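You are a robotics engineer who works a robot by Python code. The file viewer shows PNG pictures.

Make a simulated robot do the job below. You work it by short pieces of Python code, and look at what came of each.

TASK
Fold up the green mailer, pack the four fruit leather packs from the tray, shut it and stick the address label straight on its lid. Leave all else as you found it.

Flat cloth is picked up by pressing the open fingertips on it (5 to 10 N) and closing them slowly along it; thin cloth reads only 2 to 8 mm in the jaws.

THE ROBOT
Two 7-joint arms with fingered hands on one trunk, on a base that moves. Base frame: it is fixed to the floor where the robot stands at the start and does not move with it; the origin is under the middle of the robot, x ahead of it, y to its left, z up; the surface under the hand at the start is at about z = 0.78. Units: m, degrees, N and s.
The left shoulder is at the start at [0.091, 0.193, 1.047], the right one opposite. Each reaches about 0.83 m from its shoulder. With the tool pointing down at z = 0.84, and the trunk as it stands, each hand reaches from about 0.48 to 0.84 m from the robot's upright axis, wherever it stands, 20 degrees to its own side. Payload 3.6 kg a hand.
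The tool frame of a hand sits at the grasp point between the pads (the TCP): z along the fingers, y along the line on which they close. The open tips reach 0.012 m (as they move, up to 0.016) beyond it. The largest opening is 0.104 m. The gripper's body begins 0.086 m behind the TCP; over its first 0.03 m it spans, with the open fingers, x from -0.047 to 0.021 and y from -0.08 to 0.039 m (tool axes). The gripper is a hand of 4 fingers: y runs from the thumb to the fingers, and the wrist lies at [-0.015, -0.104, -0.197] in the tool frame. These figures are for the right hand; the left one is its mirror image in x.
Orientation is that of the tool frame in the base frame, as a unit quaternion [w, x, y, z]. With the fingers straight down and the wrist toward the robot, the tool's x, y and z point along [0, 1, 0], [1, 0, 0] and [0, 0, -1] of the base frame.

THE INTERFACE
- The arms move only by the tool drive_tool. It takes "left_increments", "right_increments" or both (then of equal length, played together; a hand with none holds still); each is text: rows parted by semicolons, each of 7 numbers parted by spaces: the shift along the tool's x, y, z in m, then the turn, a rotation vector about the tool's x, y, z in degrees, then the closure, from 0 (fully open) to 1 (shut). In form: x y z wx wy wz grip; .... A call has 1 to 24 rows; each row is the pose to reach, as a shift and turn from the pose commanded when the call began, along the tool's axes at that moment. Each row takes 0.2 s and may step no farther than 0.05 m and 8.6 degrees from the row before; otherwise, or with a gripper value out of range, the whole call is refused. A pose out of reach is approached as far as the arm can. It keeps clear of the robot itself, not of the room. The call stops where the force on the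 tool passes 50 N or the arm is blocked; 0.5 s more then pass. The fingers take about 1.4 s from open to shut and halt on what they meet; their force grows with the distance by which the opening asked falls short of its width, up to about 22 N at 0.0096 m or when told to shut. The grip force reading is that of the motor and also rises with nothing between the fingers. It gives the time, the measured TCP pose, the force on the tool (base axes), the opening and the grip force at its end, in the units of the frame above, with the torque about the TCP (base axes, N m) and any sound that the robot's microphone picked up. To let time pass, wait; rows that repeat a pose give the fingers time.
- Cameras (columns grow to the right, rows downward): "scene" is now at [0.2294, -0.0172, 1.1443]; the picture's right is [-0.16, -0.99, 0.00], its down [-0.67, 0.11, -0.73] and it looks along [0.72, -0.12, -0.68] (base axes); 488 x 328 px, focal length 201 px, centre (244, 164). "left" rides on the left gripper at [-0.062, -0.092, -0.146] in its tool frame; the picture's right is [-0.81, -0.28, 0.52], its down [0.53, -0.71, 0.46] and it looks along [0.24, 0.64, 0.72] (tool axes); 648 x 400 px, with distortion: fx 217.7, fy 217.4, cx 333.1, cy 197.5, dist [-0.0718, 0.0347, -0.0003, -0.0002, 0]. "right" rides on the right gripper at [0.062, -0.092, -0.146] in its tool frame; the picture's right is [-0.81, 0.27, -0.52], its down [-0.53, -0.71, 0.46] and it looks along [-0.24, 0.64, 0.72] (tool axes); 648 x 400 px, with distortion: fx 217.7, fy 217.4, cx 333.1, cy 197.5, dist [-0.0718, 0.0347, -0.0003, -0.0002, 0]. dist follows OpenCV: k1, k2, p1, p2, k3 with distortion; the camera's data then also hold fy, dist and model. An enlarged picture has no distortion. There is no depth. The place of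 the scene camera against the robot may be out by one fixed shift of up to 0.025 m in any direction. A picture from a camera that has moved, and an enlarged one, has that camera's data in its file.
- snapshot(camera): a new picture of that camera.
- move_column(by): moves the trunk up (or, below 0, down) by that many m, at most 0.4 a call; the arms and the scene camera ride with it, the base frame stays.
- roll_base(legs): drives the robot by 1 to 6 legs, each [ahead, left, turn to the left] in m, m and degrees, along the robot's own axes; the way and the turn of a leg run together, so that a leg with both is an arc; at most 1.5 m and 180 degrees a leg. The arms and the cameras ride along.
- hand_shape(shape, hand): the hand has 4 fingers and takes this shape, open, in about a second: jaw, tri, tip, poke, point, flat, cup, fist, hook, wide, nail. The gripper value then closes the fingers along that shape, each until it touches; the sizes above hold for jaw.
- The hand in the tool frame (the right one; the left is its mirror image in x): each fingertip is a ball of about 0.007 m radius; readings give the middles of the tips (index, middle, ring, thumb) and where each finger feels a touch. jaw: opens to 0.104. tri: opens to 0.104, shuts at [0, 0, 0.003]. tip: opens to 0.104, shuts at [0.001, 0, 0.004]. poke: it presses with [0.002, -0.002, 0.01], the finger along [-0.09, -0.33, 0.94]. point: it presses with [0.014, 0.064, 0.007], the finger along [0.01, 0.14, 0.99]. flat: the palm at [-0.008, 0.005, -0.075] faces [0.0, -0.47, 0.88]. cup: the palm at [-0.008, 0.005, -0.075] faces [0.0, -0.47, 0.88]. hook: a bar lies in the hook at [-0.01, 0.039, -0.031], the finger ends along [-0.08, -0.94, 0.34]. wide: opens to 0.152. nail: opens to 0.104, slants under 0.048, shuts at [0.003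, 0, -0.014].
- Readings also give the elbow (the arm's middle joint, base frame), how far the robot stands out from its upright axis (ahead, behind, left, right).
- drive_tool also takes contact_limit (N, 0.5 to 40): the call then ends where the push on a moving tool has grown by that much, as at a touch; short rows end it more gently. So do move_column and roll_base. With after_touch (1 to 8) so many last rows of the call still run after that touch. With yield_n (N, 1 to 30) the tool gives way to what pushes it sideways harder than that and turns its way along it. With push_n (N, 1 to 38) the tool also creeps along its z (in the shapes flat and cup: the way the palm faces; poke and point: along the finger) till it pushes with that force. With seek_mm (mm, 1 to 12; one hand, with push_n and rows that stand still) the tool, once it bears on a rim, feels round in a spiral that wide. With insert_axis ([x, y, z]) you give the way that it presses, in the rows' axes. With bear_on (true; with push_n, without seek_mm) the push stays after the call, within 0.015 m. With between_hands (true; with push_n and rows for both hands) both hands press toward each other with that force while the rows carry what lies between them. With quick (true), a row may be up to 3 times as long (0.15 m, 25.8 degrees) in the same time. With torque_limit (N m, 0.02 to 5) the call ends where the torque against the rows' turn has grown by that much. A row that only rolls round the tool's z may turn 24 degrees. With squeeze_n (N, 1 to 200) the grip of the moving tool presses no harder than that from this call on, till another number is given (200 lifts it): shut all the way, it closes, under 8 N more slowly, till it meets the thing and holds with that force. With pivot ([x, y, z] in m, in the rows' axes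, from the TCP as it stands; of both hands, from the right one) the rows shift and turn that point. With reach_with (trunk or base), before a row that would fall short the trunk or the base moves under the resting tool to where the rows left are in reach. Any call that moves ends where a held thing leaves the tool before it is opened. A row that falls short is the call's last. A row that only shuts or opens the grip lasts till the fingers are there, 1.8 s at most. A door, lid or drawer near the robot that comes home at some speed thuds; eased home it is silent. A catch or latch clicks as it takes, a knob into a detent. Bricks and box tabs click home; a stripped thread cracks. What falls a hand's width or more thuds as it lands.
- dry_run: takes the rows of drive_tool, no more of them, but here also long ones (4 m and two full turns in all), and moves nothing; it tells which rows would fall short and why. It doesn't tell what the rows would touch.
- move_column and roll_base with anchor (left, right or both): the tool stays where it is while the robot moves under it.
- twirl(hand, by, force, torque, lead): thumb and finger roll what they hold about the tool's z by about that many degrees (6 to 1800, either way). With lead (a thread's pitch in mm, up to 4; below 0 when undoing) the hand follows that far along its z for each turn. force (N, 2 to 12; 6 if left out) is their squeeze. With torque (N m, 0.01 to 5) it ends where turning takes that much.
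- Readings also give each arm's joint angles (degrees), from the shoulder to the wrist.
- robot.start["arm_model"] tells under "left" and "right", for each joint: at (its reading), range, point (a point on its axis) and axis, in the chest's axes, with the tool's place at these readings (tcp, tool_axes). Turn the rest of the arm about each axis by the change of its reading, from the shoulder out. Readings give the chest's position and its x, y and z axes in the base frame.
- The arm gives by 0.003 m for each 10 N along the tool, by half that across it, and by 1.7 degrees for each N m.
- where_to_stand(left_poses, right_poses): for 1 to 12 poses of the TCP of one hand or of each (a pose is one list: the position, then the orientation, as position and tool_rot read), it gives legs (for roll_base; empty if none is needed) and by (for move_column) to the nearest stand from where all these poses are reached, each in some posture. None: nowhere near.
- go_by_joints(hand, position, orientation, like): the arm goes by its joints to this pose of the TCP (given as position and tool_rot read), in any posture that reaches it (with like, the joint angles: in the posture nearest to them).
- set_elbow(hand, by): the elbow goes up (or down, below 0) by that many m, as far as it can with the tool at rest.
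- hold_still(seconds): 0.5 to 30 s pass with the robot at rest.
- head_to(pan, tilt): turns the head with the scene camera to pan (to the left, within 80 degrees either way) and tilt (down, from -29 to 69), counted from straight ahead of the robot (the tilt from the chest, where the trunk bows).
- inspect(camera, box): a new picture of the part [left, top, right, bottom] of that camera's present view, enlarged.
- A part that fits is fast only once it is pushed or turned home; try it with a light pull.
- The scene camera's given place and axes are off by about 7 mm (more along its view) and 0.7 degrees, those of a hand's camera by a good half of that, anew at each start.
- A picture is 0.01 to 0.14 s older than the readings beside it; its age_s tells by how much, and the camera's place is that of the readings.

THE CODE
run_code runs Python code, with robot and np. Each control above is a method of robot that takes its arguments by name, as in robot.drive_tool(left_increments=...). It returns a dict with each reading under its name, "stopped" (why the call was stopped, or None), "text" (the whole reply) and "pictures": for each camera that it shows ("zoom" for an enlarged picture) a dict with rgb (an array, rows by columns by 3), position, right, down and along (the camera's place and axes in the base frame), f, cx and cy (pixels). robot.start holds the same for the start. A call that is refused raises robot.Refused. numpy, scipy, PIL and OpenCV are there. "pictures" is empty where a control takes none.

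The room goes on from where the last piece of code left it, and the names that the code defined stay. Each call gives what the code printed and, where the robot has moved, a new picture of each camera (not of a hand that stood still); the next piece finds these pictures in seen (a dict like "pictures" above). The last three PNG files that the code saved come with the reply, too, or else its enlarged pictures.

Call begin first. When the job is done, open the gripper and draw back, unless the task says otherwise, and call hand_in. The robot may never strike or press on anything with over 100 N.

Request:
begin()

```text
The code runs in /workdir/runs/start0.
clock: 0.0
left_position: [0.4557, 0.0693, 1.0329]
left_tool_rot: [0.001, 0.708, 0.707, 0.0]
left_force: [0.0, 1.0, 0.1]
left_moment: [0.02, 0.0, 0.0]
left_finger_gap: 0.1038
left_grip_force: 0.0
left_shape: jaw
left_fingertips: [[-0.0054, 0.0576, 0.0035], [0.0111, 0.0593, 0.0037], [0.0278, 0.0604, -0.001], [0.0004, -0.0595, 0.0025]]
left_joint angles: [131.9, 32.6, -57.8, 123.5, 75.1, -115.2, 80.3]
left_elbow: [0.3643, 0.3394, 1.0934]
right_position: [0.4044, -0.3411, 1.0508]
right_tool_rot: [0.0, 0.707, 0.707, 0.0]
right_force: [0.3, 0.4, 0.5]
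right_moment: [-0.02, 0.03, 0.0]
right_finger_gap: 0.1038
right_grip_force: 0.1
right_shape: jaw
right_fingertips: [[0.006, 0.0579, 0.003], [-0.0106, 0.0598, 0.0047], [-0.0277, 0.0589, 0.0], [0.0, -0.0591, 0.0021]]
right_joint angles: [37.1, 93.4, 40.9, 124.4, 95.3, -93.0, 36.6]
right_elbow: [0.1097, -0.5042, 1.0847]
trunk travel left (down, up): [-0.275, 0.261]
robot x, y, heading: [-0.0016, 0.0025, 0.1]
stands out: [0.532, 0.288, 0.413, 0.57]
chest position: [0.0748, -0.0003, 1.0584]
chest axes: [[0.8142, 0.0, -0.5806], [0.0, 1.0, 0.0], [0.5806, 0.0, 0.8142]]
head pan, tilt: [-9.2, 43.0]
at 0 s; pictures: scene, right, left
```

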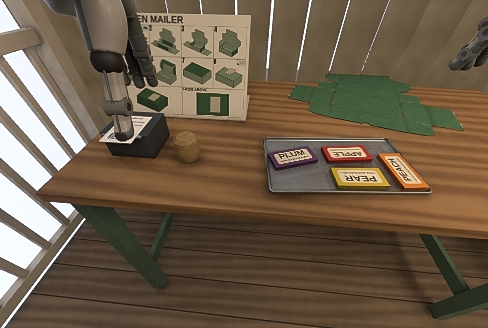

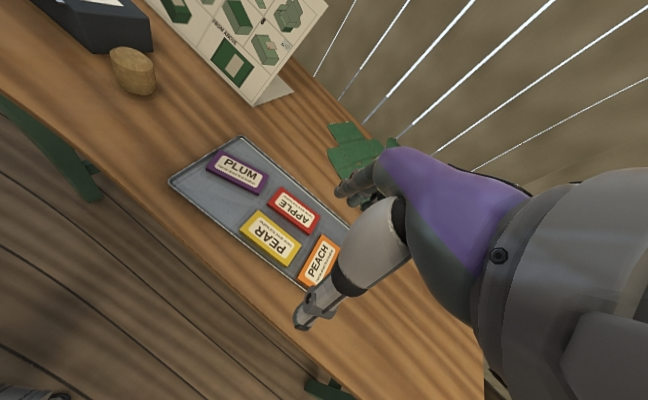

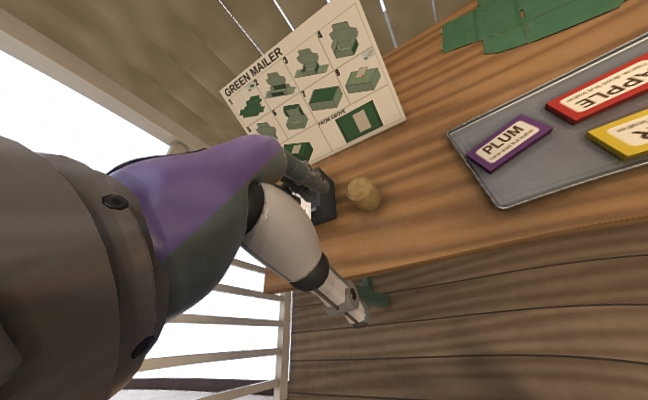

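```python
import json
print(robot.start.keys())
print(robot.start['text'])
print(robot.start['arm_model'])
r=robot.inspect(camera='left', box=[210,0,410,170])
from PIL import Image
Image.fromarray(r['pictures']['zoom']['rgb']).save('a.png')
print(r['text']); print({k:v for k,v in r['pictures']['zoom'].items() if k!='rgb'}, r['pictures']['zoom']['rgb'].shape)
r=robot.inspect(camera='scene', box=[130,5,260,125])
Image.fromarray(r['pictures']['zoom']['rgb']).save('b.png')
r=robot.inspect(camera='scene', box=[280,55,475,150])
Image.fromarray(r['pictures']['zoom']['rgb']).save('c.png')
```

```text
dict_keys(['stopped', 'text', 'clock', 'left_position', 'left_tool_rot', 'left_force', 'left_moment', 'left_finger_gap', 'left_grip_force', 'left_shape', 'left_fingertips', 'left_joint angles', 'left_elbow', 'right_position', 'right_tool_rot', 'right_force', 'right_moment', 'right_finger_gap', 'right_grip_force', 'right_shape', 'right_fingertips', 'right_joint angles', 'right_elbow', 'trunk travel left (down, up)', 'robot x, y, heading', 'stands out', 'chest position', 'chest axes', 'head pan, tilt', 'pictures', 'arm_model'])
clock: 0.0
left_position: [0.4557, 0.0693, 1.0329]
left_tool_rot: [0.001, 0.708, 0.707, 0.0]
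left_force: [0.0, 1.0, 0.1]
left_moment: [0.02, 0.0, 0.0]
left_finger_gap: 0.1038
left_grip_force: 0.0
left_shape: jaw
left_fingertips: [[-0.0054, 0.0576, 0.0035], [0.0111, 0.0593, 0.0037], [0.0278, 0.0604, -0.001], [0.0004, -0.0595, 0.0025]]
left_joint angles: [131.9, 32.6, -57.8, 123.5, 75.1, -115.2, 80.3]
left_elbow: [0.3643, 0.3394, 1.0934]
right_position: [0.4044, -0.3411, 1.0508]
right_tool_rot: [0.0, 0.707, 0.707, 0.0]
right_force: [0.3, 0.4, 0.5]
right_moment: [-0.02, 0.03, 0.0]
right_finger_gap: 0.1038
right_grip_force: 0.1
right_shape: jaw
right_fingertips: [[0.006, 0.0579, 0.003], [-0.0106, 0.0598, 0.0047], [-0.0277, 0.0589, 0.0], [0.0, -0.0591, 0.0021]]
right_joint angles: [37.1, 93.4, 40.9, 124.4, 95.3, -93.0, 36.6]
right_elbow: [0.1097, -0.5042, 1.0847]
trunk travel left (down, up): [-0.275, 0.261]
robot x, y, heading: [-0.0016, 0.0025, 0.1]
stands out: [0.532, 0.288, 0.413, 0.57]
chest position: [0.0748, -0.0003, 1.0584]
chest axes: [[0.8142, 0.0, -0.5806], [0.0, 1.0, 0.0], [0.5806, 0.0, 0.8142]]
head pan, tilt: [-9.2, 43.0]
{'left': {'at': [131.93, 32.58, -57.84, 123.47, 75.12, -115.17, 80.27], 'range': [[-66.0, 170.0], [-23.0, 147.0], [-147.0, 147.0], [2.0, 144.0], [-164.0, 164.0], [-115.0, 115.0], [-172.0, 172.0]], 'point': [[0.02, 0.1246, 0.0], [0.02, 0.1926, 0.0], [0.0787, 0.243, 0.0527], [0.2151, 0.3398, 0.1961], [0.197, 0.2592, 0.2463], [0.1265, 0.0845, 0.2999], [0.179, 0.0845, 0.2834]], 'axis': [[0.0, -1.0, 0.0], [-0.6682, 0.0, 0.7439], [-0.6269, -0.5384, -0.5631], [0.7789, -0.4485, -0.4383], [0.3596, 0.892, -0.2738], [-0.2966, -0.169, -0.9399], [-0.9537, 0.0, 0.3009]], 'slides': [False, False, False, False, False, False, False], 'tcp': [0.3261, 0.0695, 0.2], 'tool_axes': [[0.0, 1.0, 0.0], [0.8142, 0.0, 0.5805], [0.5805, 0.0, -0.8142]]}, 'right': {'at':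 [37.11, 93.35, 40.91, 124.35, 95.31, -92.97, 36.57], 'range': [[-66.0, 170.0], [-23.0, 147.0], [-147.0, 147.0], [2.0, 144.0], [-164.0, 164.0], [-115.0, 115.0], [-172.0, 172.0]], 'point': [[0.02, -0.1246, 0.0], [0.02, -0.1926, 0.0], [0.0167, -0.2861, 0.0044], [0.0151, -0.503, 0.0431], [0.0353, -0.4715, 0.1322], [0.0729, -0.355, 0.2851], [0.1254, -0.3551, 0.2685]], 'axis': [[0.0, -1.0, 0.0], [-0.7975, 0.0, -0.6033], [-0.0353, -0.9983, 0.0467], [-0.9774, 0.0442, 0.2066], [0.1919, 0.595, 0.7805], [0.1784, -0.8032, 0.5684], [0.9538, -0.0007, -0.3004]], 'slides': [False, False, False, False, False, False, False], 'tcp': [0.2725, -0.3402, 0.1852], 'tool_axes': [[0.0006, 1.0, -0.0002], [0.8139, -0.0004, 0.581], [0.581, -0.0005, -0.8139]]}}
2.24 times; it has an f, cx and cy of its own
{'position': array([0.365 , 0.0078, 1.1793]), 'right': array([-0.2754, -0.8098, -0.518 ]), 'down': array([-0.7126,  0.5336, -0.4554]), 'along': array([ 0.6452,  0.2437, -0.7241]), 'f': 487.4, 'cx': 377.2, 'cy': 459.4, 'age_s': 0.025} (398, 648, 3)
at 0 s; pictures: a.png, b.png, c.png
```

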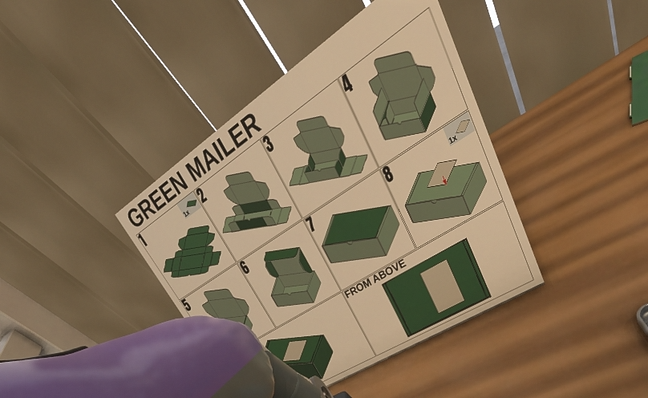

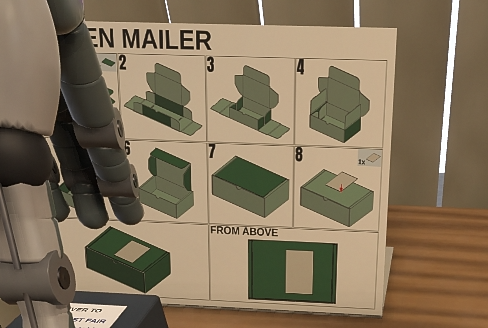

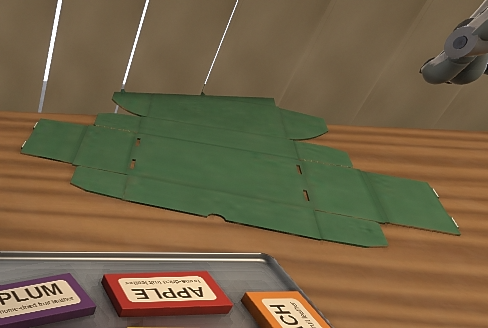

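```python
from PIL import Image
import cv2
def zoom(cam, box, name=None, scale=1):
    r=robot.inspect(camera=cam, box=[int(b) for b in box]); p=r['pictures']['zoom']
    if name:
        im=Image.fromarray(p['rgb'])
        if scale!=1: im=im.resize((int(im.width*scale),int(im.height*scale)),Image.LANCZOS)
        im.save(name)
    return p
zoom('scene',[150,22,220,62],'a.png',2)
zoom('scene',[185,22,255,92],'b.png',2)
zoom('left',[228,70,318,145],'c.png',1.5)
```

```text
at 0 s; pictures: a.png, b.png, c.png
```

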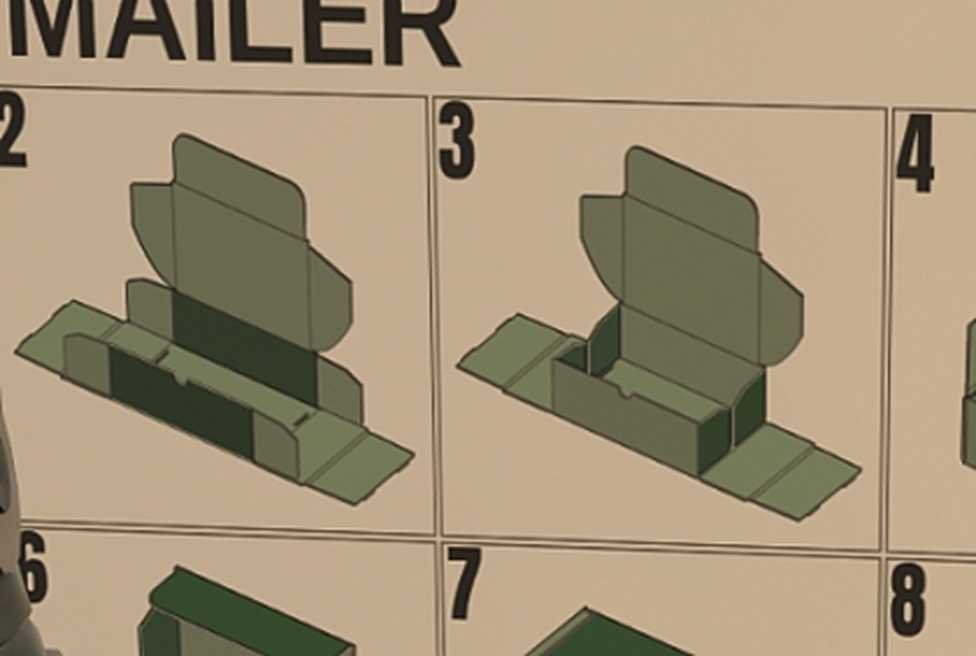

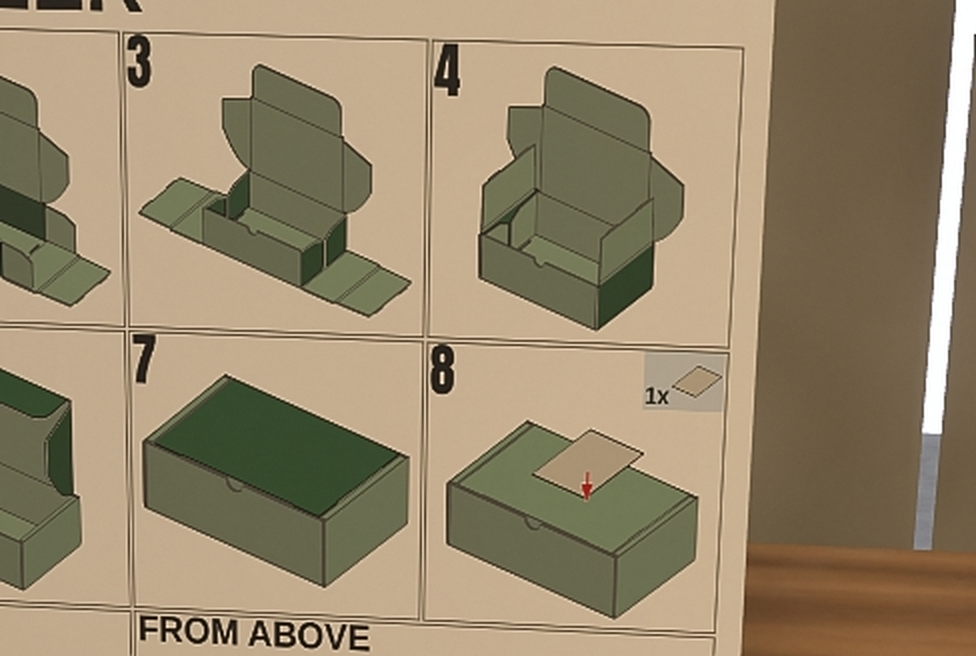

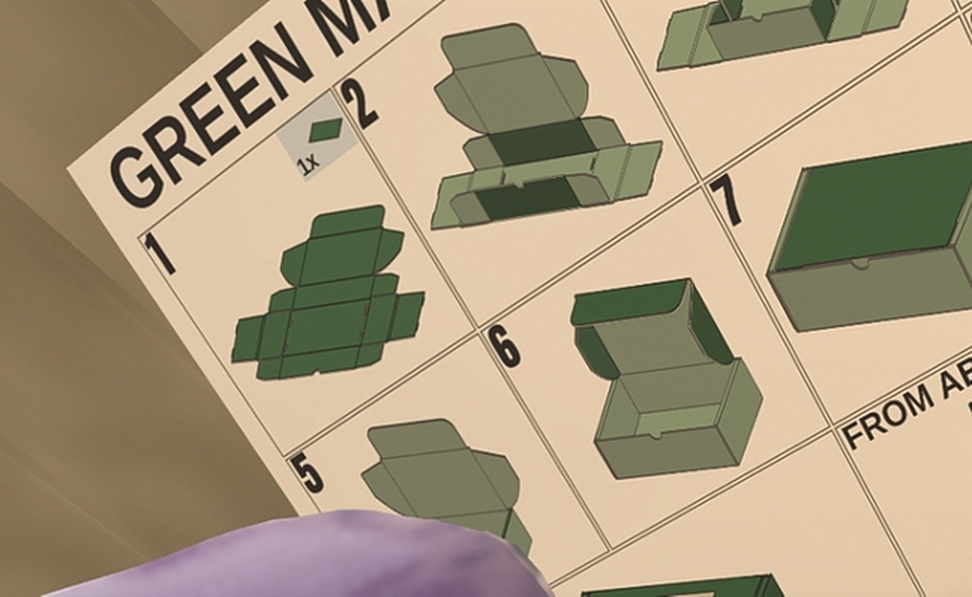

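```python
from scipy.spatial.transform import Rotation as Rot
np.set_printoptions(precision=4, suppress=True, linewidth=160)
S={'last':robot.start}
def q2R(q): return Rot.from_quat([q[1],q[2],q[3],q[0]]).as_matrix()
def R2q(R):
    q=Rot.from_matrix(R).as_quat(); return [float(q[3]),float(q[0]),float(q[1]),float(q[2])]
def ray(p,u,v):
    if 'dist' in p:
        K=np.array([[p['f'],0,p['cx']],[0,p.get('fy',p['f']),p['cy']],[0,0,1.]])
        x,y=cv2.undistortPoints(np.array([[[u,v]]],float),K,np.array(p['dist'],float))[0,0]
    else:
        x=(u-p['cx'])/p['f']; y=(v-p['cy'])/p['f']
    d=np.array(p['along'])+x*np.array(p['right'])+y*np.array(p['down'])
    return np.array(p['position']),d/np.linalg.norm(d)
def onz(p,u,v,z):
    o,d=ray(p,u,v); return o+d*(z-o[2])/d[2]
def proj(p,X):
    X=np.atleast_2d(X)-np.array(p['position'])
    x=X@np.array(p['right']); y=X@np.array(p['down']); z=X@np.array(p['along'])
    x=x/z;y=y/z
    if 'dist' in p:
        k1,k2,p1,p2,k3=p['dist']; r2=x*x+y*y; g=1+k1*r2+k2*r2**2+k3*r2**3
        x,y=x*g+2*p1*x*y+p2*(r2+2*x*x), y*g+p1*(r2+2*y*y)+2*p2*x*y
    return np.stack([p['cx']+p['f']*x,p['cy']+p.get('fy',p['f'])*y],1)
def tri(obs):
    A=np.zeros((3,3));b=np.zeros(3);rs=[]
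    for p,u,v in obs:
        o,d=ray(p,u,v);M=np.eye(3)-np.outer(d,d);A+=M;b+=M@o;rs.append((o,M))
    X=np.linalg.solve(A,b); return X,[float(np.linalg.norm(M@(X-o))) for o,M in rs]
def snap(cam):
    return robot.snapshot(camera=cam)['pictures'][cam]
def save(p,name,scale=1):
    im=Image.fromarray(p['rgb'] if isinstance(p,dict) else p)
    if scale!=1: im=im.resize((int(im.width*scale),int(im.height*scale)),Image.LANCZOS)
    im.save(name)
r=robot.head_to(pan=-35,tilt=35); print(r['text'])
p=snap('scene'); save(p,'a.png',2); print({k:v for k,v in p.items() if k!='rgb'})
p0=robot.start['pictures']['scene']
for n,(u,v) in dict(tableFL=(37,192),tableFR=(487,237),tableB=(260,81),trayFL=(268,192),trayFR=(431,192),trayBL=(264,138),trayBR=(386,139),blankL=(288,97),blankR=(463,131),blankF=(366,121),blankB=(360,75),disp=(130,157),wood=(187,160)).items():
    print(n,onz(p0,u,v,0.78))
```

```text
clock: 1.3
left_position: [0.4557, 0.0693, 1.0329]
left_tool_rot: [0.001, 0.708, 0.707, 0.0]
left_force: [-0.8, 0.1, 0.6]
left_moment: [0.0, 0.01, 0.0]
left_finger_gap: 0.1038
left_grip_force: 0.1
left_shape: jaw
left_fingertips: [[-0.0054, 0.0576, 0.0035], [0.0111, 0.0593, 0.0037], [0.0278, 0.0604, -0.001], [0.0004, -0.0595, 0.0025]]
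left_joint angles: [131.9, 32.6, -57.8, 123.5, 75.1, -115.2, 80.3]
left_elbow: [0.3643, 0.3394, 1.0934]
right_position: [0.4044, -0.3411, 1.0508]
right_tool_rot: [0.0, 0.707, 0.707, 0.0]
right_force: [0.7, -1.5, -0.2]
right_moment: [-0.03, 0.02, -0.02]
right_finger_gap: 0.1038
right_grip_force: 0.1
right_shape: jaw
right_fingertips: [[0.006, 0.0579, 0.003], [-0.0106, 0.0598, 0.0047], [-0.0277, 0.0589, 0.0], [0.0, -0.0591, 0.0021]]
right_joint angles: [37.1, 93.4, 40.9, 124.4, 95.3, -93.0, 36.6]
right_elbow: [0.1097, -0.5042, 1.0847]
trunk travel left (down, up): [-0.275, 0.261]
robot x, y, heading: [-0.0016, 0.0025, 0.1]
stands out: [0.532, 0.288, 0.413, 0.57]
chest position: [0.0748, -0.0003, 1.0584]
chest axes: [[0.8142, 0.0, -0.5806], [0.0, 1.0, 0.0], [0.5806, 0.0, 0.8142]]
head pan, tilt: [-35.1, 35.0]
{'position': array([ 0.2181, -0.0662,  1.1599]), 'right': array([-0.5745, -0.8185,  0.    ]), 'down': array([-0.4691,  0.3292, -0.8195]), 'along': array([ 0.6708, -0.4708, -0.5731]), 'f': 201.2, 'cx': 244.0, 'cy': 164.0, 'age_s': 0.047}
tableFL [0.5978 0.4071 0.78  ]
tableFR [ 0.3383 -0.5053  0.78  ]
tableB [ 1.1731 -0.2478  0.78  ]
trayFL [ 0.5122 -0.1194  0.78  ]
trayFR [ 0.4517 -0.4908  0.78  ]
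trayBL [ 0.7205 -0.1595  0.78  ]
trayBR [ 0.6554 -0.5269  0.78  ]
blankL [ 0.9851 -0.324   0.78  ]
blankR [ 0.655  -0.8006  0.78  ]
blankF [ 0.7612 -0.5291  0.78  ]
blankB [ 1.1698 -0.7629  0.78  ]
disp [0.6929 0.2257 0.78  ]
wood [0.6551 0.0701 0.78  ]
at 1 s; pictures: scene, a.png
```

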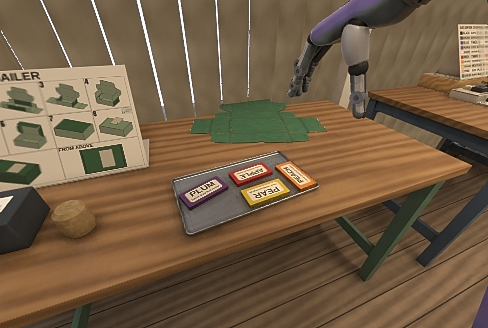

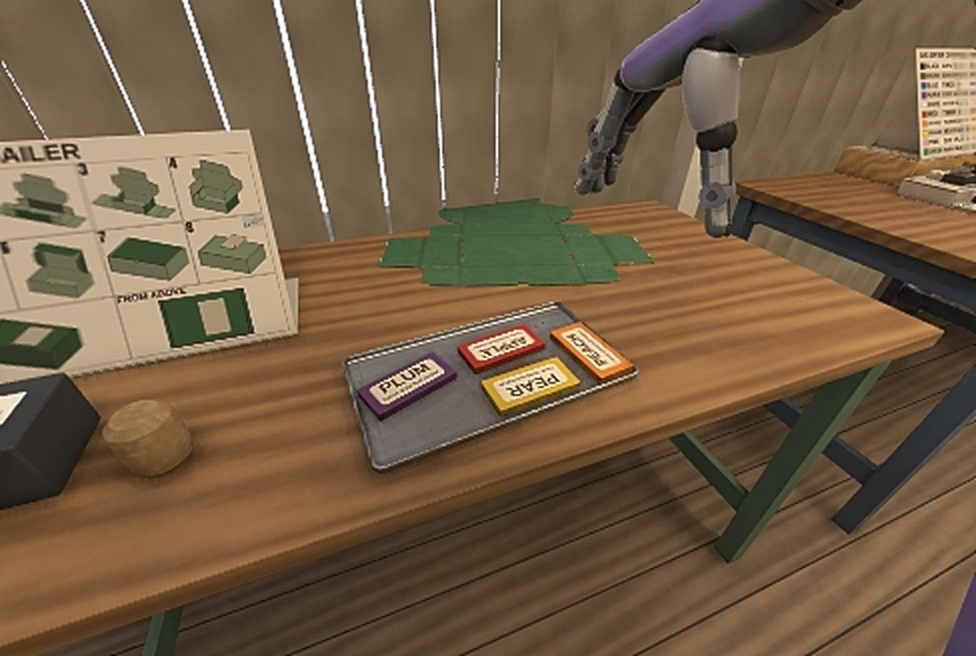

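```python
P={}
P['s35']=p
r=robot.head_to(pan=-60,tilt=50); P['s60']=snap('scene'); save(P['s60'],'a.png',2)
r=robot.head_to(pan=0,tilt=69); P['sd']=snap('scene'); save(P['sd'],'b.png',2)
r=robot.head_to(pan=35,tilt=40); P['sl']=snap('scene'); save(P['sl'],'c.png',2)
```

```text
at 6 s; pictures: scene, a.png, b.png, c.png
```

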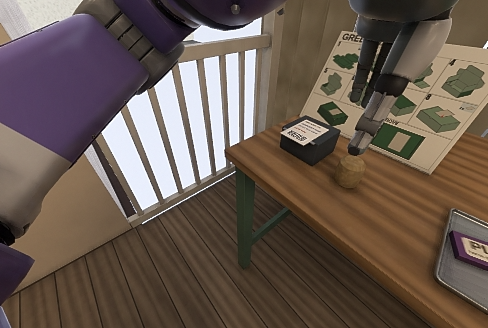

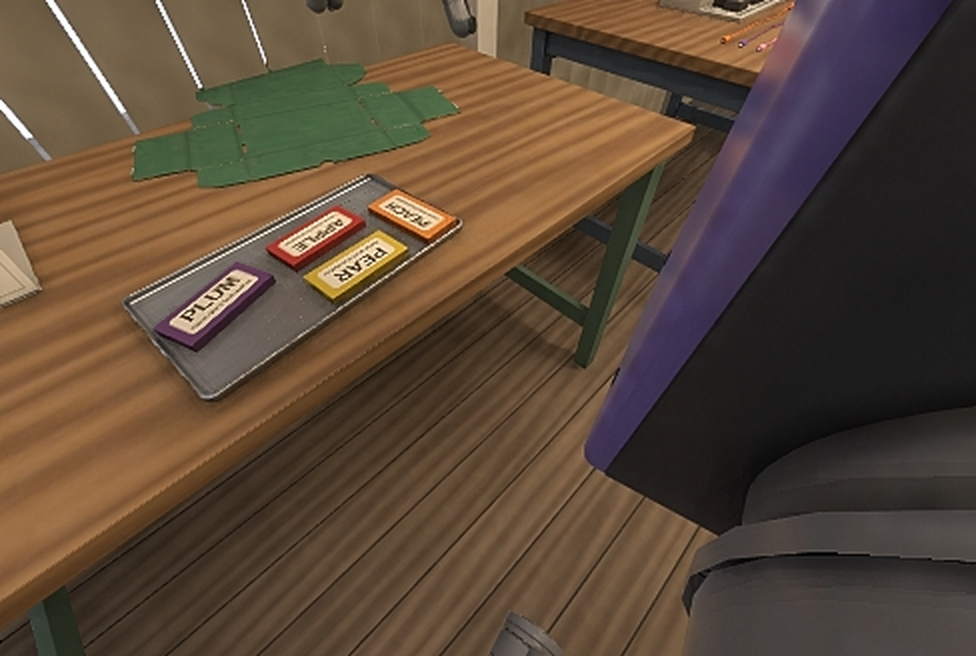

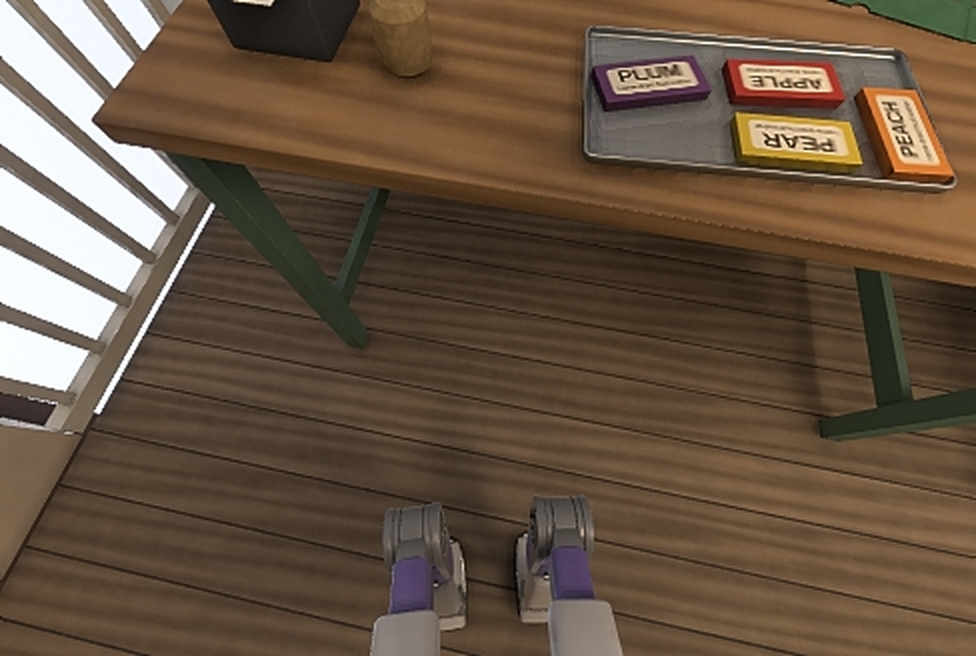

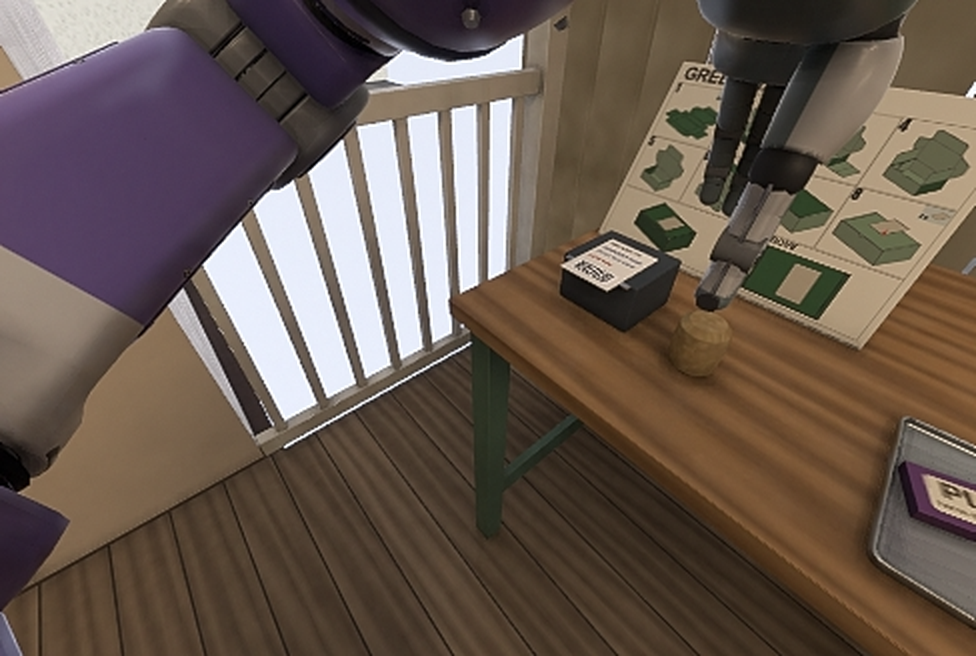

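```python
st=robot.start['pictures']
print(tri([(st['scene'],268,191),(st['left'],499,209),(st['right'],168,181)]))
print(tri([(st['scene'],264,139),(st['left'],447,131),(st['right'],240,136)]))
print(tri([(st['scene'],246,121),(st['left'],406,121),(st['right'],253,106)]))
for z in (0.78,):
    for n,(p_,u,v) in dict(FR=(P['s60'],693/2,125/2),BR=(P['s60'],457/2,43/2),B=(P['s60'],0,175/2),F=(P['s60'],0,595/2),FL=(P['sd'],94/2,118/2),FL2=(P['sl'],451/2,297/2),Fm=(P['sd'],975/2,262/2),t2=(P['s60'],525/2,12/2),t2b=(P['s60'],755/2,72/2)).items():
        print(n,onz(p_,u,v,z))
for n,(p_,u,v) in dict(legL=(P['sd'],360/2,345/2),legR=(P['s60'],583/2,365/2),legRB=(P['sd'],825/2,438/2),toe=(P['sd'],440/2,540/2)).items(): print(n,onz(p_,u,v,0))
r=robot.head_to(pan=-35,tilt=35)
zoom('scene',[180,88,340,155],'a.png',2)
```

```text
(array([ 0.4963, -0.1157,  0.7943]), [0.006001305145838339, 0.0025153561687380355, 0.004981190526042659])
(array([ 0.6763, -0.1486,  0.8031]), [0.005058744770864163, 0.003504237505167785, 0.008465640866624522])
(array([ 0.7911, -0.1137,  0.7942]), [0.007118179705954269, 0.005695697428981905, 0.003969171671388034])
FR [ 0.2329 -0.9964  0.78  ]
BR [ 0.9199 -1.2001  0.78  ]
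B [ 1.1954 -0.2196  0.78  ]
F [0.5022 0.0601 0.78  ]
FL [0.6047 0.4099 0.78  ]
FL2 [0.604  0.4083 0.78  ]
Fm [ 0.3658 -0.4718  0.78  ]
t2 [ 0.9045 -1.5934  0.78  ]
t2b [ 0.1657 -1.374   0.78  ]
legL [0.6144 0.3446 0.    ]
legR [ 0.2863 -0.926   0.    ]
legRB [ 0.2746 -0.9105  0.    ]
toe [0.0941 0.1192 0.    ]
at 8 s; pictures: scene, a.png
```

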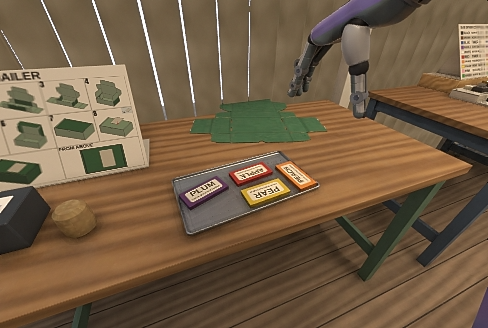

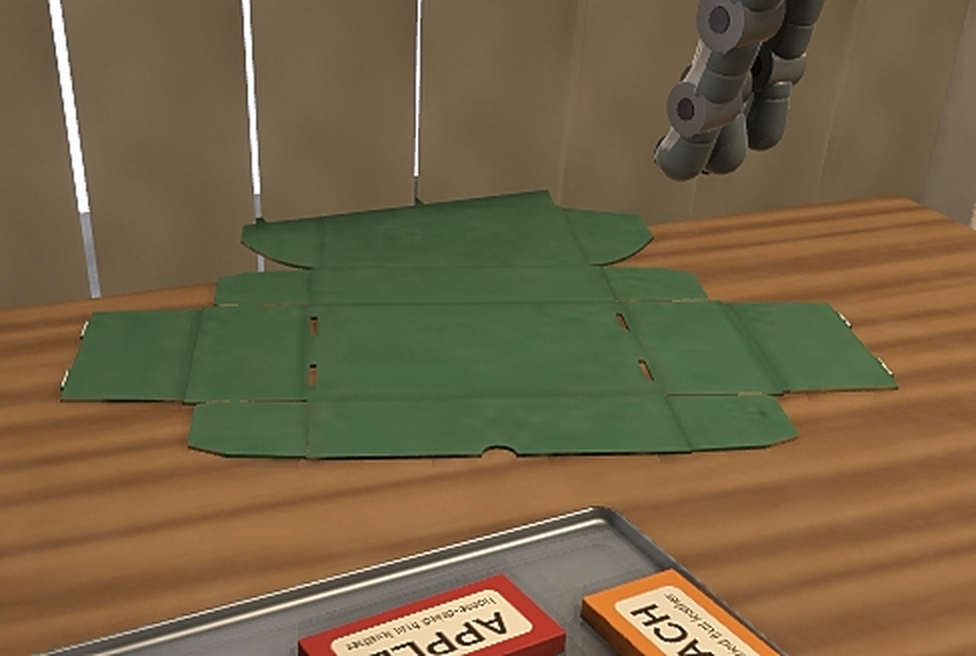

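```python
z=zoom('scene',[180,88,340,155])
pts=dict(bBL=(313,303),bBR=(617,303),bFR=(667,396),bFL=(305,398),fFL=(305,458),fFR=(691,451),L1F=(187,402),L2F=(61,400),L2B=(92,313),R1F=(778,393),R2F=(897,387),R2B=(828,304),kBL=(318,268),kBR=(602,266),earFL=(189,446),earFR=(797,436),dustL=(242,238),dustR=(654,237),lidR=(549,191))
W={k:onz(z,u/2,v/2,0.785) for k,(u,v) in pts.items()}
for k in W: print(k,W[k])
ex=W['bFR']-W['bFL']; print(np.linalg.norm(ex), np.degrees(np.arctan2(ex[1],ex[0]))+90, np.linalg.norm(W['bBL']-W['bFL']))
nT=np.array([0.9668,-0.2556,0]); lT=np.array([0.2556,0.9668,0])
for k in W: print(k,round(W[k]@nT,3),round(W[k]@lT,3))
```

```text
bBL [ 1.0146 -0.5488  0.785 ]
bBR [ 0.8759 -0.7469  0.785 ]
bFR [ 0.7348 -0.6593  0.785 ]
bFL [ 0.8744 -0.4546  0.785 ]
fFL [ 0.8028 -0.4103  0.785 ]
fFR [ 0.6704 -0.6152  0.785 ]
L1F [ 0.9152 -0.3858  0.785 ]
L2F [ 0.9671 -0.3169  0.785 ]
L2B [ 1.0965 -0.3965  0.785 ]
R1F [ 0.6943 -0.7252  0.785 ]
R2F [ 0.6532 -0.8002  0.785 ]
R2B [ 0.7783 -0.8827  0.785 ]
kBL [ 1.0777 -0.5933  0.785 ]
kBR [ 0.9432 -0.7936  0.785 ]
earFL [ 0.8586 -0.358   0.785 ]
earFR [ 0.6453 -0.6861  0.785 ]
dustL [ 1.18   -0.5773  0.785 ]
dustR [ 0.9699 -0.8819  0.785 ]
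lidR [ 1.1254 -0.8929  0.785 ]
0.24776094154819336 -34.29953065679197 0.1689536765910776
bBL 1.121 -0.271
bBR 1.038 -0.498
bFR 0.879 -0.45
bFL 0.962 -0.216
fFL 0.881 -0.191
fFR 0.805 -0.423
L1F 0.983 -0.139
L2F 1.016 -0.059
L2B 1.161 -0.103
R1F 0.857 -0.524
R2F 0.836 -0.607
R2B 0.978 -0.654
kBL 1.194 -0.298
kBR 1.115 -0.526
earFL 0.922 -0.127
earFR 0.799 -0.498
dustL 1.288 -0.257
dustR 1.163 -0.605
lidR 1.316 -0.576
at 8 s; pictures: 021_zoom.png
```

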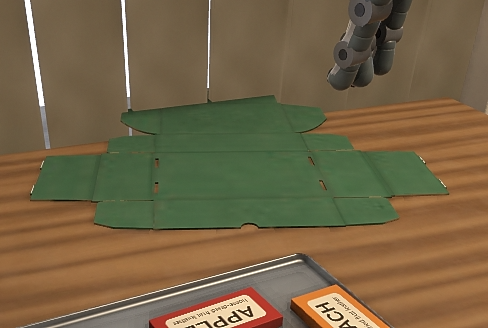

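```python
def brief(r,hands=('left','right')):
    S['last']=r
    s=f"t={r['clock']} stopped={r['stopped']}"
    for h in hands:
        s+=f"\n {h}: p={r[h+'_position']} q={r[h+'_tool_rot']} F={r[h+'_force']} M={r[h+'_moment']} gap={r[h+'_finger_gap']} gf={r[h+'_grip_force']} J={r[h+'_joint angles']}"
    known=set(robot.start.keys())
    for k in r:
        if k not in known: s+=f"\n {k}: {r[k]}"
    print(s)
r=robot.roll_base(legs=[[0,0,-14.9],[0.17,-0.27,0]]); print(r['text']); S['last']=r
r=robot.head_to(pan=-8,tilt=35); S['last']=r
```

```text
clock: 12.0
left_position: [0.553, -0.3591, 1.0325]
left_tool_rot: [-0.001, 0.794, 0.608, 0.0]
left_force: [-0.1, 0.2, 0.0]
left_moment: [0.0, 0.02, -0.04]
left_finger_gap: 0.1038
left_grip_force: 0.1
left_shape: jaw
left_fingertips: [[-0.0054, 0.0576, 0.0035], [0.0111, 0.0593, 0.0037], [0.0278, 0.0604, -0.001], [0.0004, -0.0595, 0.0025]]
left_joint angles: [131.9, 32.6, -57.8, 123.5, 75.1, -115.2, 80.3]
left_elbow: [0.5339, -0.0764, 1.0922]
right_position: [0.3943, -0.7417, 1.0507]
right_tool_rot: [-0.001, 0.794, 0.608, 0.0]
right_force: [0.3, 0.0, -0.8]
right_moment: [0.0, 0.01, 0.0]
right_finger_gap: 0.1039
right_grip_force: 0.0
right_shape: jaw
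right_fingertips: [[0.006, 0.0579, 0.003], [-0.0106, 0.0598, 0.0047], [-0.0277, 0.0589, 0.0], [0.0, -0.0591, 0.0021]]
right_joint angles: [37.1, 93.4, 40.9, 124.4, 95.3, -93.0, 36.6]
right_elbow: [0.0749, -0.8202, 1.0882]
trunk travel left (down, up): [-0.275, 0.261]
robot x, y, heading: [0.0941, -0.3084, -15.2]
stands out: [0.532, 0.288, 0.412, 0.57]
chest position: [0.1663, -0.3266, 1.0577]
chest axes: [[0.7861, -0.2119, -0.5807], [0.2605, 0.9655, 0.0002], [0.5606, -0.1514, 0.8141]]
head pan, tilt: [-35.0, 35.0]
at 13 s; pictures: scene, right, left
```

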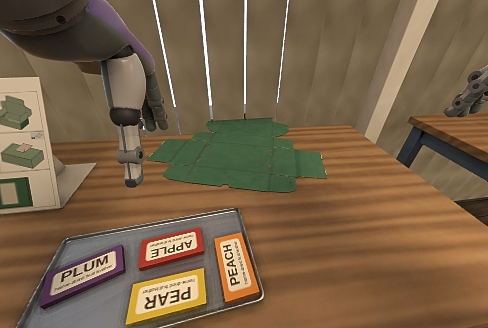

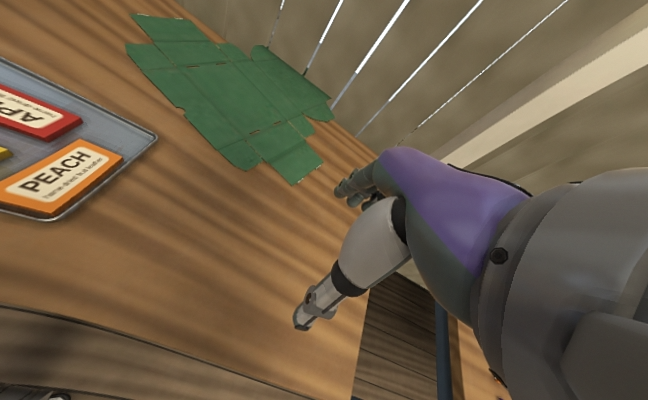

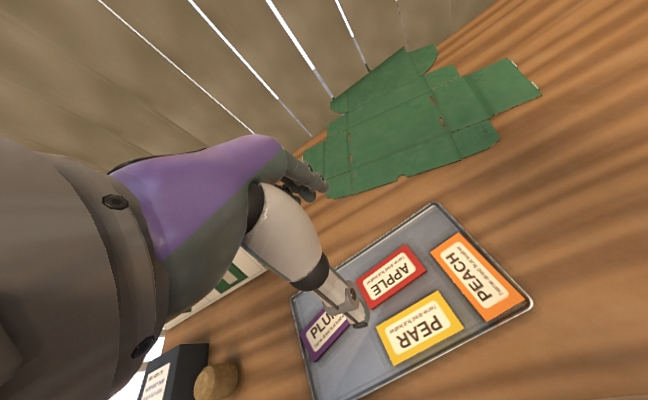

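```python
Z={}
Z['s']=zoom('scene',[140,105,335,205],'a.png',2.5)
Z['r']=zoom('right',[115,5,345,195],'b.png',2)
Z['l']=zoom('left',[295,35,550,205],'c.png',2)
```

```text
at 13 s; pictures: a.png, b.png, c.png
```

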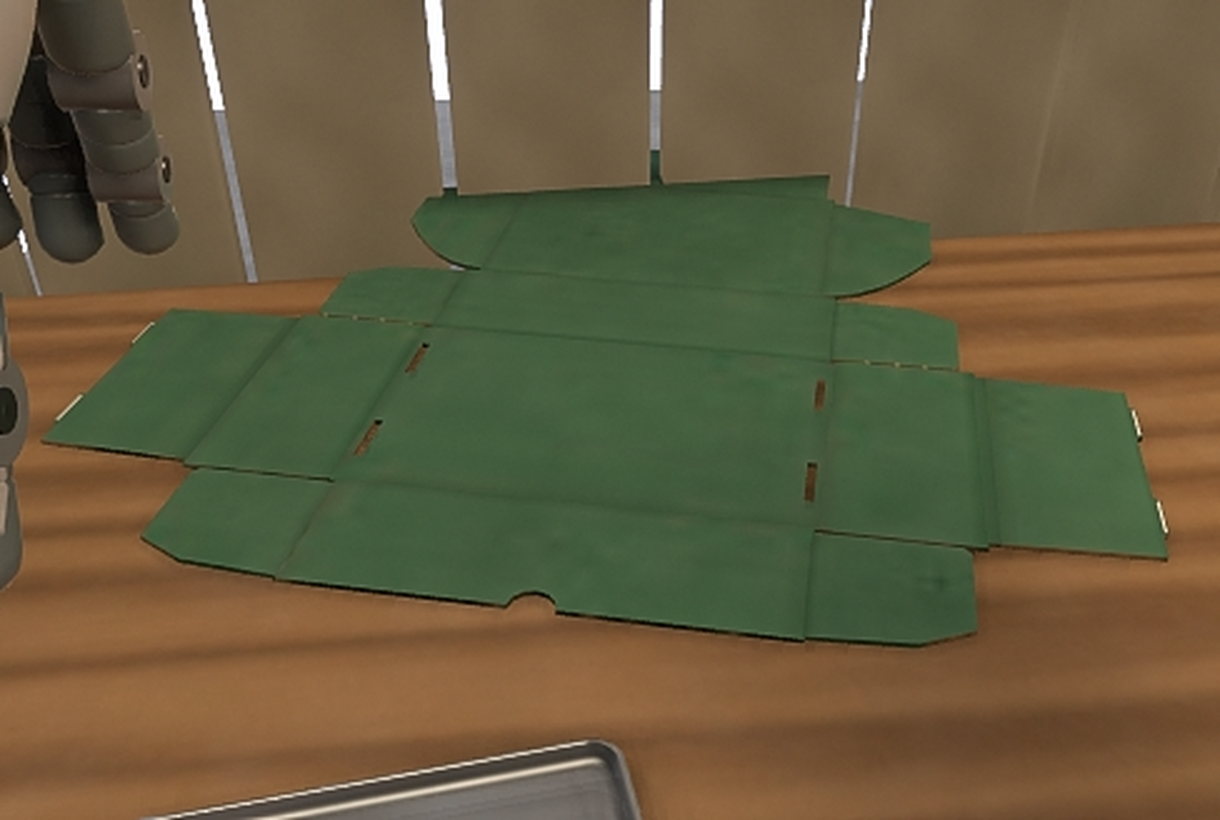

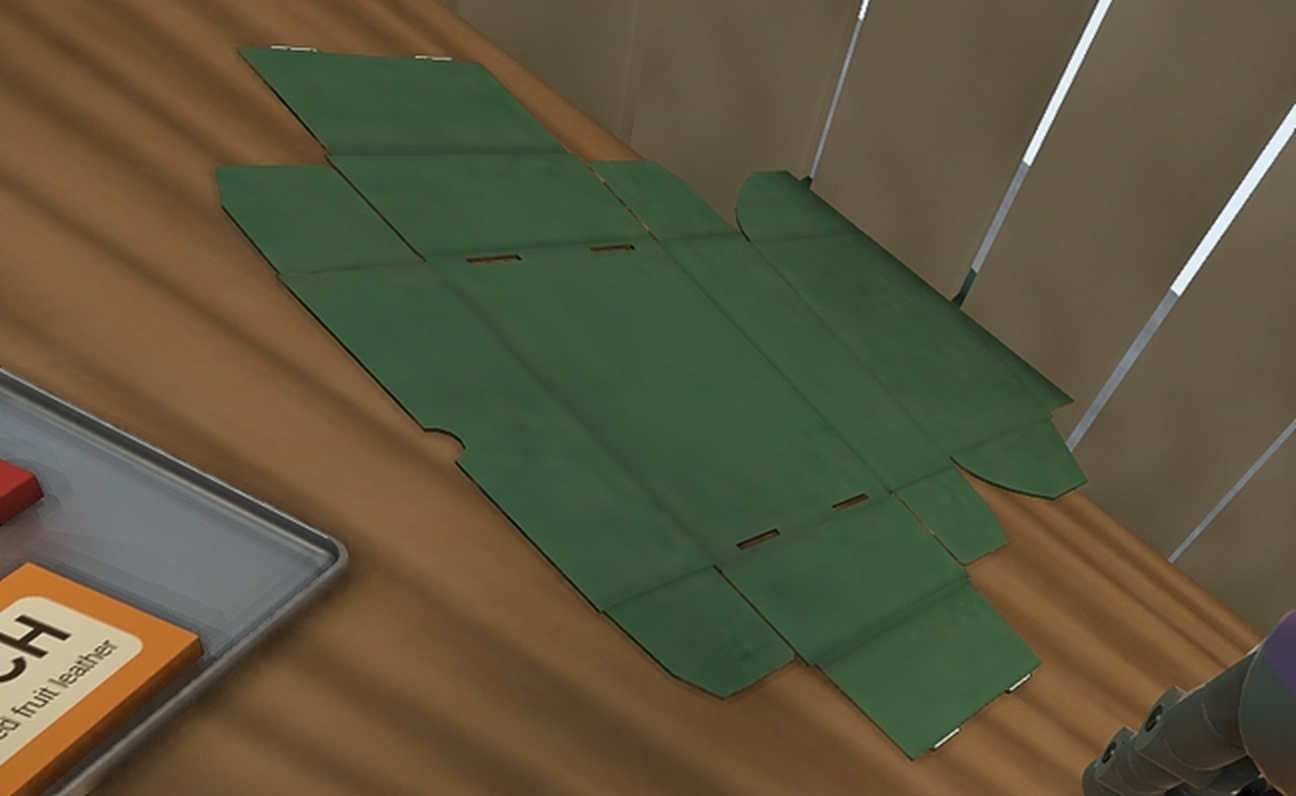

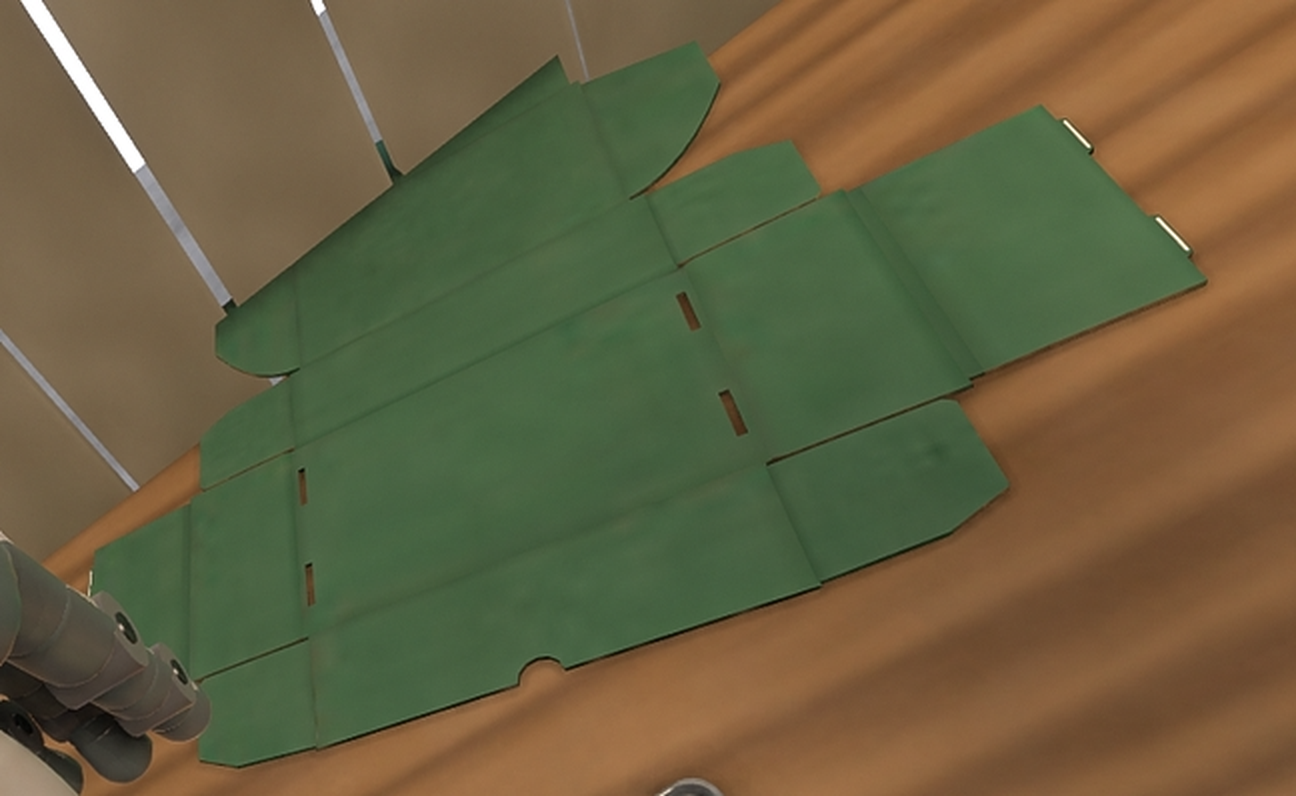

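```python
o_s=dict(bFL=(334,481),bFR=(815,531),bBL=(432,324),bBR=(833,362),fFL=(276,578),fFR=(804,639),L2F=(42,441),L2B=(172,309),R2F=(1167,557),R2B=(1125,393),eFL=(142,538),eFR=(976,631),nL=(506,604),nR=(556,610),kBL=(479,269),kBR=(835,297),dR=(931,260),dR2=(930,224),R1F=(988,547),L1F=(187,464))
o_r=dict(bFL=(426,261),bFR=(715,566),bBL=(655,238),bBR=(890,492),fFL=(279,274),fFR=(604,611),L2F=(239,48),L2B=(483,63),R2F=(913,758),R2B=(1041,663),eFL=(216,168),eFR=(724,697),nL=(425,430),nR=(458,461),kBL=(750,241),kBR=(952,458),dR=(1055,497),dR2=(1086,481),R1F=(807,665),L1F=(326,157))
o_l=dict(bFL=(308,637),bFR=(767,463),bBL=(294,450),bBR=(679,267),fFL=(317,748),fFR=(821,585),R2F=(1207,282),R2B=(1042,105),eFL=(200,760),eFR=(1009,486),nL=(519,684),nR=(566,667),kBL=(299,370),kBR=(632,197),dR=(720,82),dR2=(697,42),L2B=(96,550),R1F=(972,385))
W={}
for k in o_s:
    ob=[(Z['r'],o_r[k][0]/2,o_r[k][1]/2)]
    if k in o_l: ob.append((Z['l'],o_l[k][0]/2,o_l[k][1]/2))
    X2=tri(ob)[0] if len(ob)>1 else None
    ob.append((Z['s'],o_s[k][0]/2.5,o_s[k][1]/2.5))
    X,e=tri(ob); W[k]=X
    print(k,X,np.round(e,4),X2)
```

```text
bFL [ 0.8408 -0.4394  0.7912] [0.0055 0.0028 0.0074] [ 0.8466 -0.4382  0.7812]
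bFR [ 0.7119 -0.6367  0.7915] [0.0054 0.0038 0.0075] [ 0.7156 -0.6381  0.7812]
bBL [ 0.9672 -0.5233  0.796 ] [0.0059 0.0042 0.0088] [ 0.9761 -0.5234  0.7845]
bBR [ 0.8393 -0.7192  0.7947] [0.0059 0.0037 0.0081] [ 0.8451 -0.722   0.7843]
fFL [ 0.7781 -0.4     0.7911] [0.0049 0.0032 0.0067] [ 0.7838 -0.3975  0.7805]
fFR [ 0.6511 -0.5971  0.7903] [0.0044 0.0044 0.007 ] [ 0.6539 -0.5976  0.7802]
L2F [ 0.9367 -0.309   0.7917] [0.0064 0.0064] None
L2B [ 1.0518 -0.3863  0.7939] [0.0056 0.0034 0.0086] [ 1.0595 -0.3852  0.7843]
R2F [ 0.63   -0.7716  0.7943] [0.0046 0.0046 0.0074] [ 0.6325 -0.7753  0.7838]
R2B [ 0.7466 -0.8469  0.7955] [0.0061 0.0039 0.0085] [ 0.751  -0.8523  0.7846]
eFL [ 0.8316 -0.3484  0.791 ] [0.0053 0.0026 0.0069] [ 0.8379 -0.3454  0.7806]
eFR [ 0.6254 -0.6654  0.792 ] [0.0046 0.0042 0.0069] [ 0.6277 -0.667   0.7821]
nL [ 0.7195 -0.4887  0.7913] [0.0056 0.0036 0.0076] [ 0.7237 -0.4877  0.7803]
nR [ 0.7087 -0.5078  0.7906] [0.0052 0.0035 0.0071] [ 0.7122 -0.5073  0.7805]
kBL [ 1.0315 -0.572   0.7927] [0.0062 0.004  0.0094] [ 1.0398 -0.5732  0.782 ]
kBR [ 0.9059 -0.7561  0.796 ] [0.0057 0.0051 0.0084] [ 0.916  -0.7597  0.7836]
dR [ 0.9277 -0.8442  0.7941] [0.0058 0.0039 0.0088] [ 0.9334 -0.8489  0.7846]
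dR2 [ 0.9682 -0.8702  0.7965] [0.0071 0.004  0.0102] [ 0.9752 -0.8761  0.7856]
R1F [ 0.6666 -0.7005  0.7949] [0.0058 0.004  0.0078] [ 0.6698 -0.7031  0.784 ]
L1F [ 0.8806 -0.3756  0.7948] [0.0066 0.0066] None
at 13 s; pictures: none, as the robot has not moved
```

```python
AM=robot.start['arm_model']
def rv(v): return Rot.from_rotvec(np.array(v,float)).as_matrix()
def Rz(d): return rv([0,0,np.radians(d)])
def fk_chest(h,q):
    m=AM[h]; R=np.eye(3); t=np.zeros(3); pts=[];axs=[]
    for i in range(7):
        a=np.array(m['axis'][i]);a=a/np.linalg.norm(a);p=np.array(m['point'][i])
        pts.append(R@p+t);axs.append(R@a)
        Ri=rv(a*np.radians(q[i]-m['at'][i])); t=R@(p-Ri@p)+t; R=R@Ri
    T=np.array(m['tool_axes']).T
    return R@np.array(m['tcp'])+t, R@T, np.array(pts), np.array(axs)
def chest(r=None):
    r=r or S['last']; return np.array(r['chest position']), np.array(r['chest axes']).T
def fk(h,q,ch=None):
    c,C=ch or chest(); p,R,pts,axs=fk_chest(h,q); return c+C@p, C@R, c+pts@C.T, axs@C.T
r=S['last']
for h in ('left','right'):
    p,R,pts,_=fk(h,r[h+'_joint angles']); print(p,r[h+'_position'],R2q(R),pts[3],r[h+'_elbow'])
    print(np.linalg.norm(np.diff(pts,axis=0),axis=1))
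G={'left':0.,'right':0.}
def pose(h,r=None):
    r=r or S['last']; return np.array(r[h+'_position'],float), q2R(r[h+'_tool_rot'])
r=robot.move_column(by=0.1); print(r['text']); S['last']=r
```

```text
[ 0.5529 -0.3587  1.0312] [0.553, -0.3591, 1.0325] [0.0002199481346960795, 0.7936547389993485, 0.608368392729658, -7.492814302746861e-05] [ 0.5338 -0.0737  1.0923] [0.5339, -0.0764, 1.0922]
[0.068  0.0936 0.2203 0.0967 0.1959 0.055 ]
[ 0.3956 -0.7407  1.0502] [0.3943, -0.7418, 1.0509] [0.0005450117915913311, 0.794023238404365, 0.6078865599136993, -0.0008544660793383024] [ 0.0713 -0.8219  1.0843] [0.0749, -0.8202, 1.0882]
[0.068  0.0937 0.2203 0.0966 0.1959 0.0551]
clock: 15.1
left_position: [0.5524, -0.3599, 1.1312]
left_tool_rot: [-0.001, 0.794, 0.608, -0.001]
left_force: [-0.9, 0.4, 0.5]
left_moment: [-0.02, -0.02, 0.02]
left_finger_gap: 0.1038
left_grip_force: 0.0
left_shape: jaw
left_fingertips: [[-0.0054, 0.0576, 0.0035], [0.0111, 0.0593, 0.0037], [0.0278, 0.0604, -0.001], [0.0004, -0.0595, 0.0025]]
left_joint angles: [125.4, 31.6, -57.1, 120.1, 72.6, -115.1, 76.8]
left_elbow: [0.5211, -0.0756, 1.1853]
right_position: [0.3959, -0.7412, 1.15]
right_tool_rot: [-0.001, 0.793, 0.609, 0.0]
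right_force: [-1.5, 0.2, -0.4]
right_moment: [-0.01, 0.01, -0.01]
right_finger_gap: 0.1039
right_grip_force: 0.1
right_shape: jaw
right_fingertips: [[0.006, 0.0579, 0.003], [-0.0106, 0.0598, 0.0047], [-0.0277, 0.0589, 0.0], [0.0, -0.0591, 0.0021]]
right_joint angles: [43.4, 100.6, 23.4, 121.4, 98.1, -84.5, 35.2]
right_elbow: [0.0468, -0.8086, 1.2152]
trunk travel left (down, up): [-0.375, 0.161]
robot x, y, heading: [0.0942, -0.3087, -15.2]
stands out: [0.533, 0.266, 0.408, 0.569]
chest position: [0.1498, -0.3233, 1.1531]
chest axes: [[0.8359, -0.2255, -0.5003], [0.2605, 0.9655, 0.0], [0.4831, -0.1304, 0.8658]]
head pan, tilt: [-8.0, 35.0]
at 15 s; pictures: scene, right, left
```

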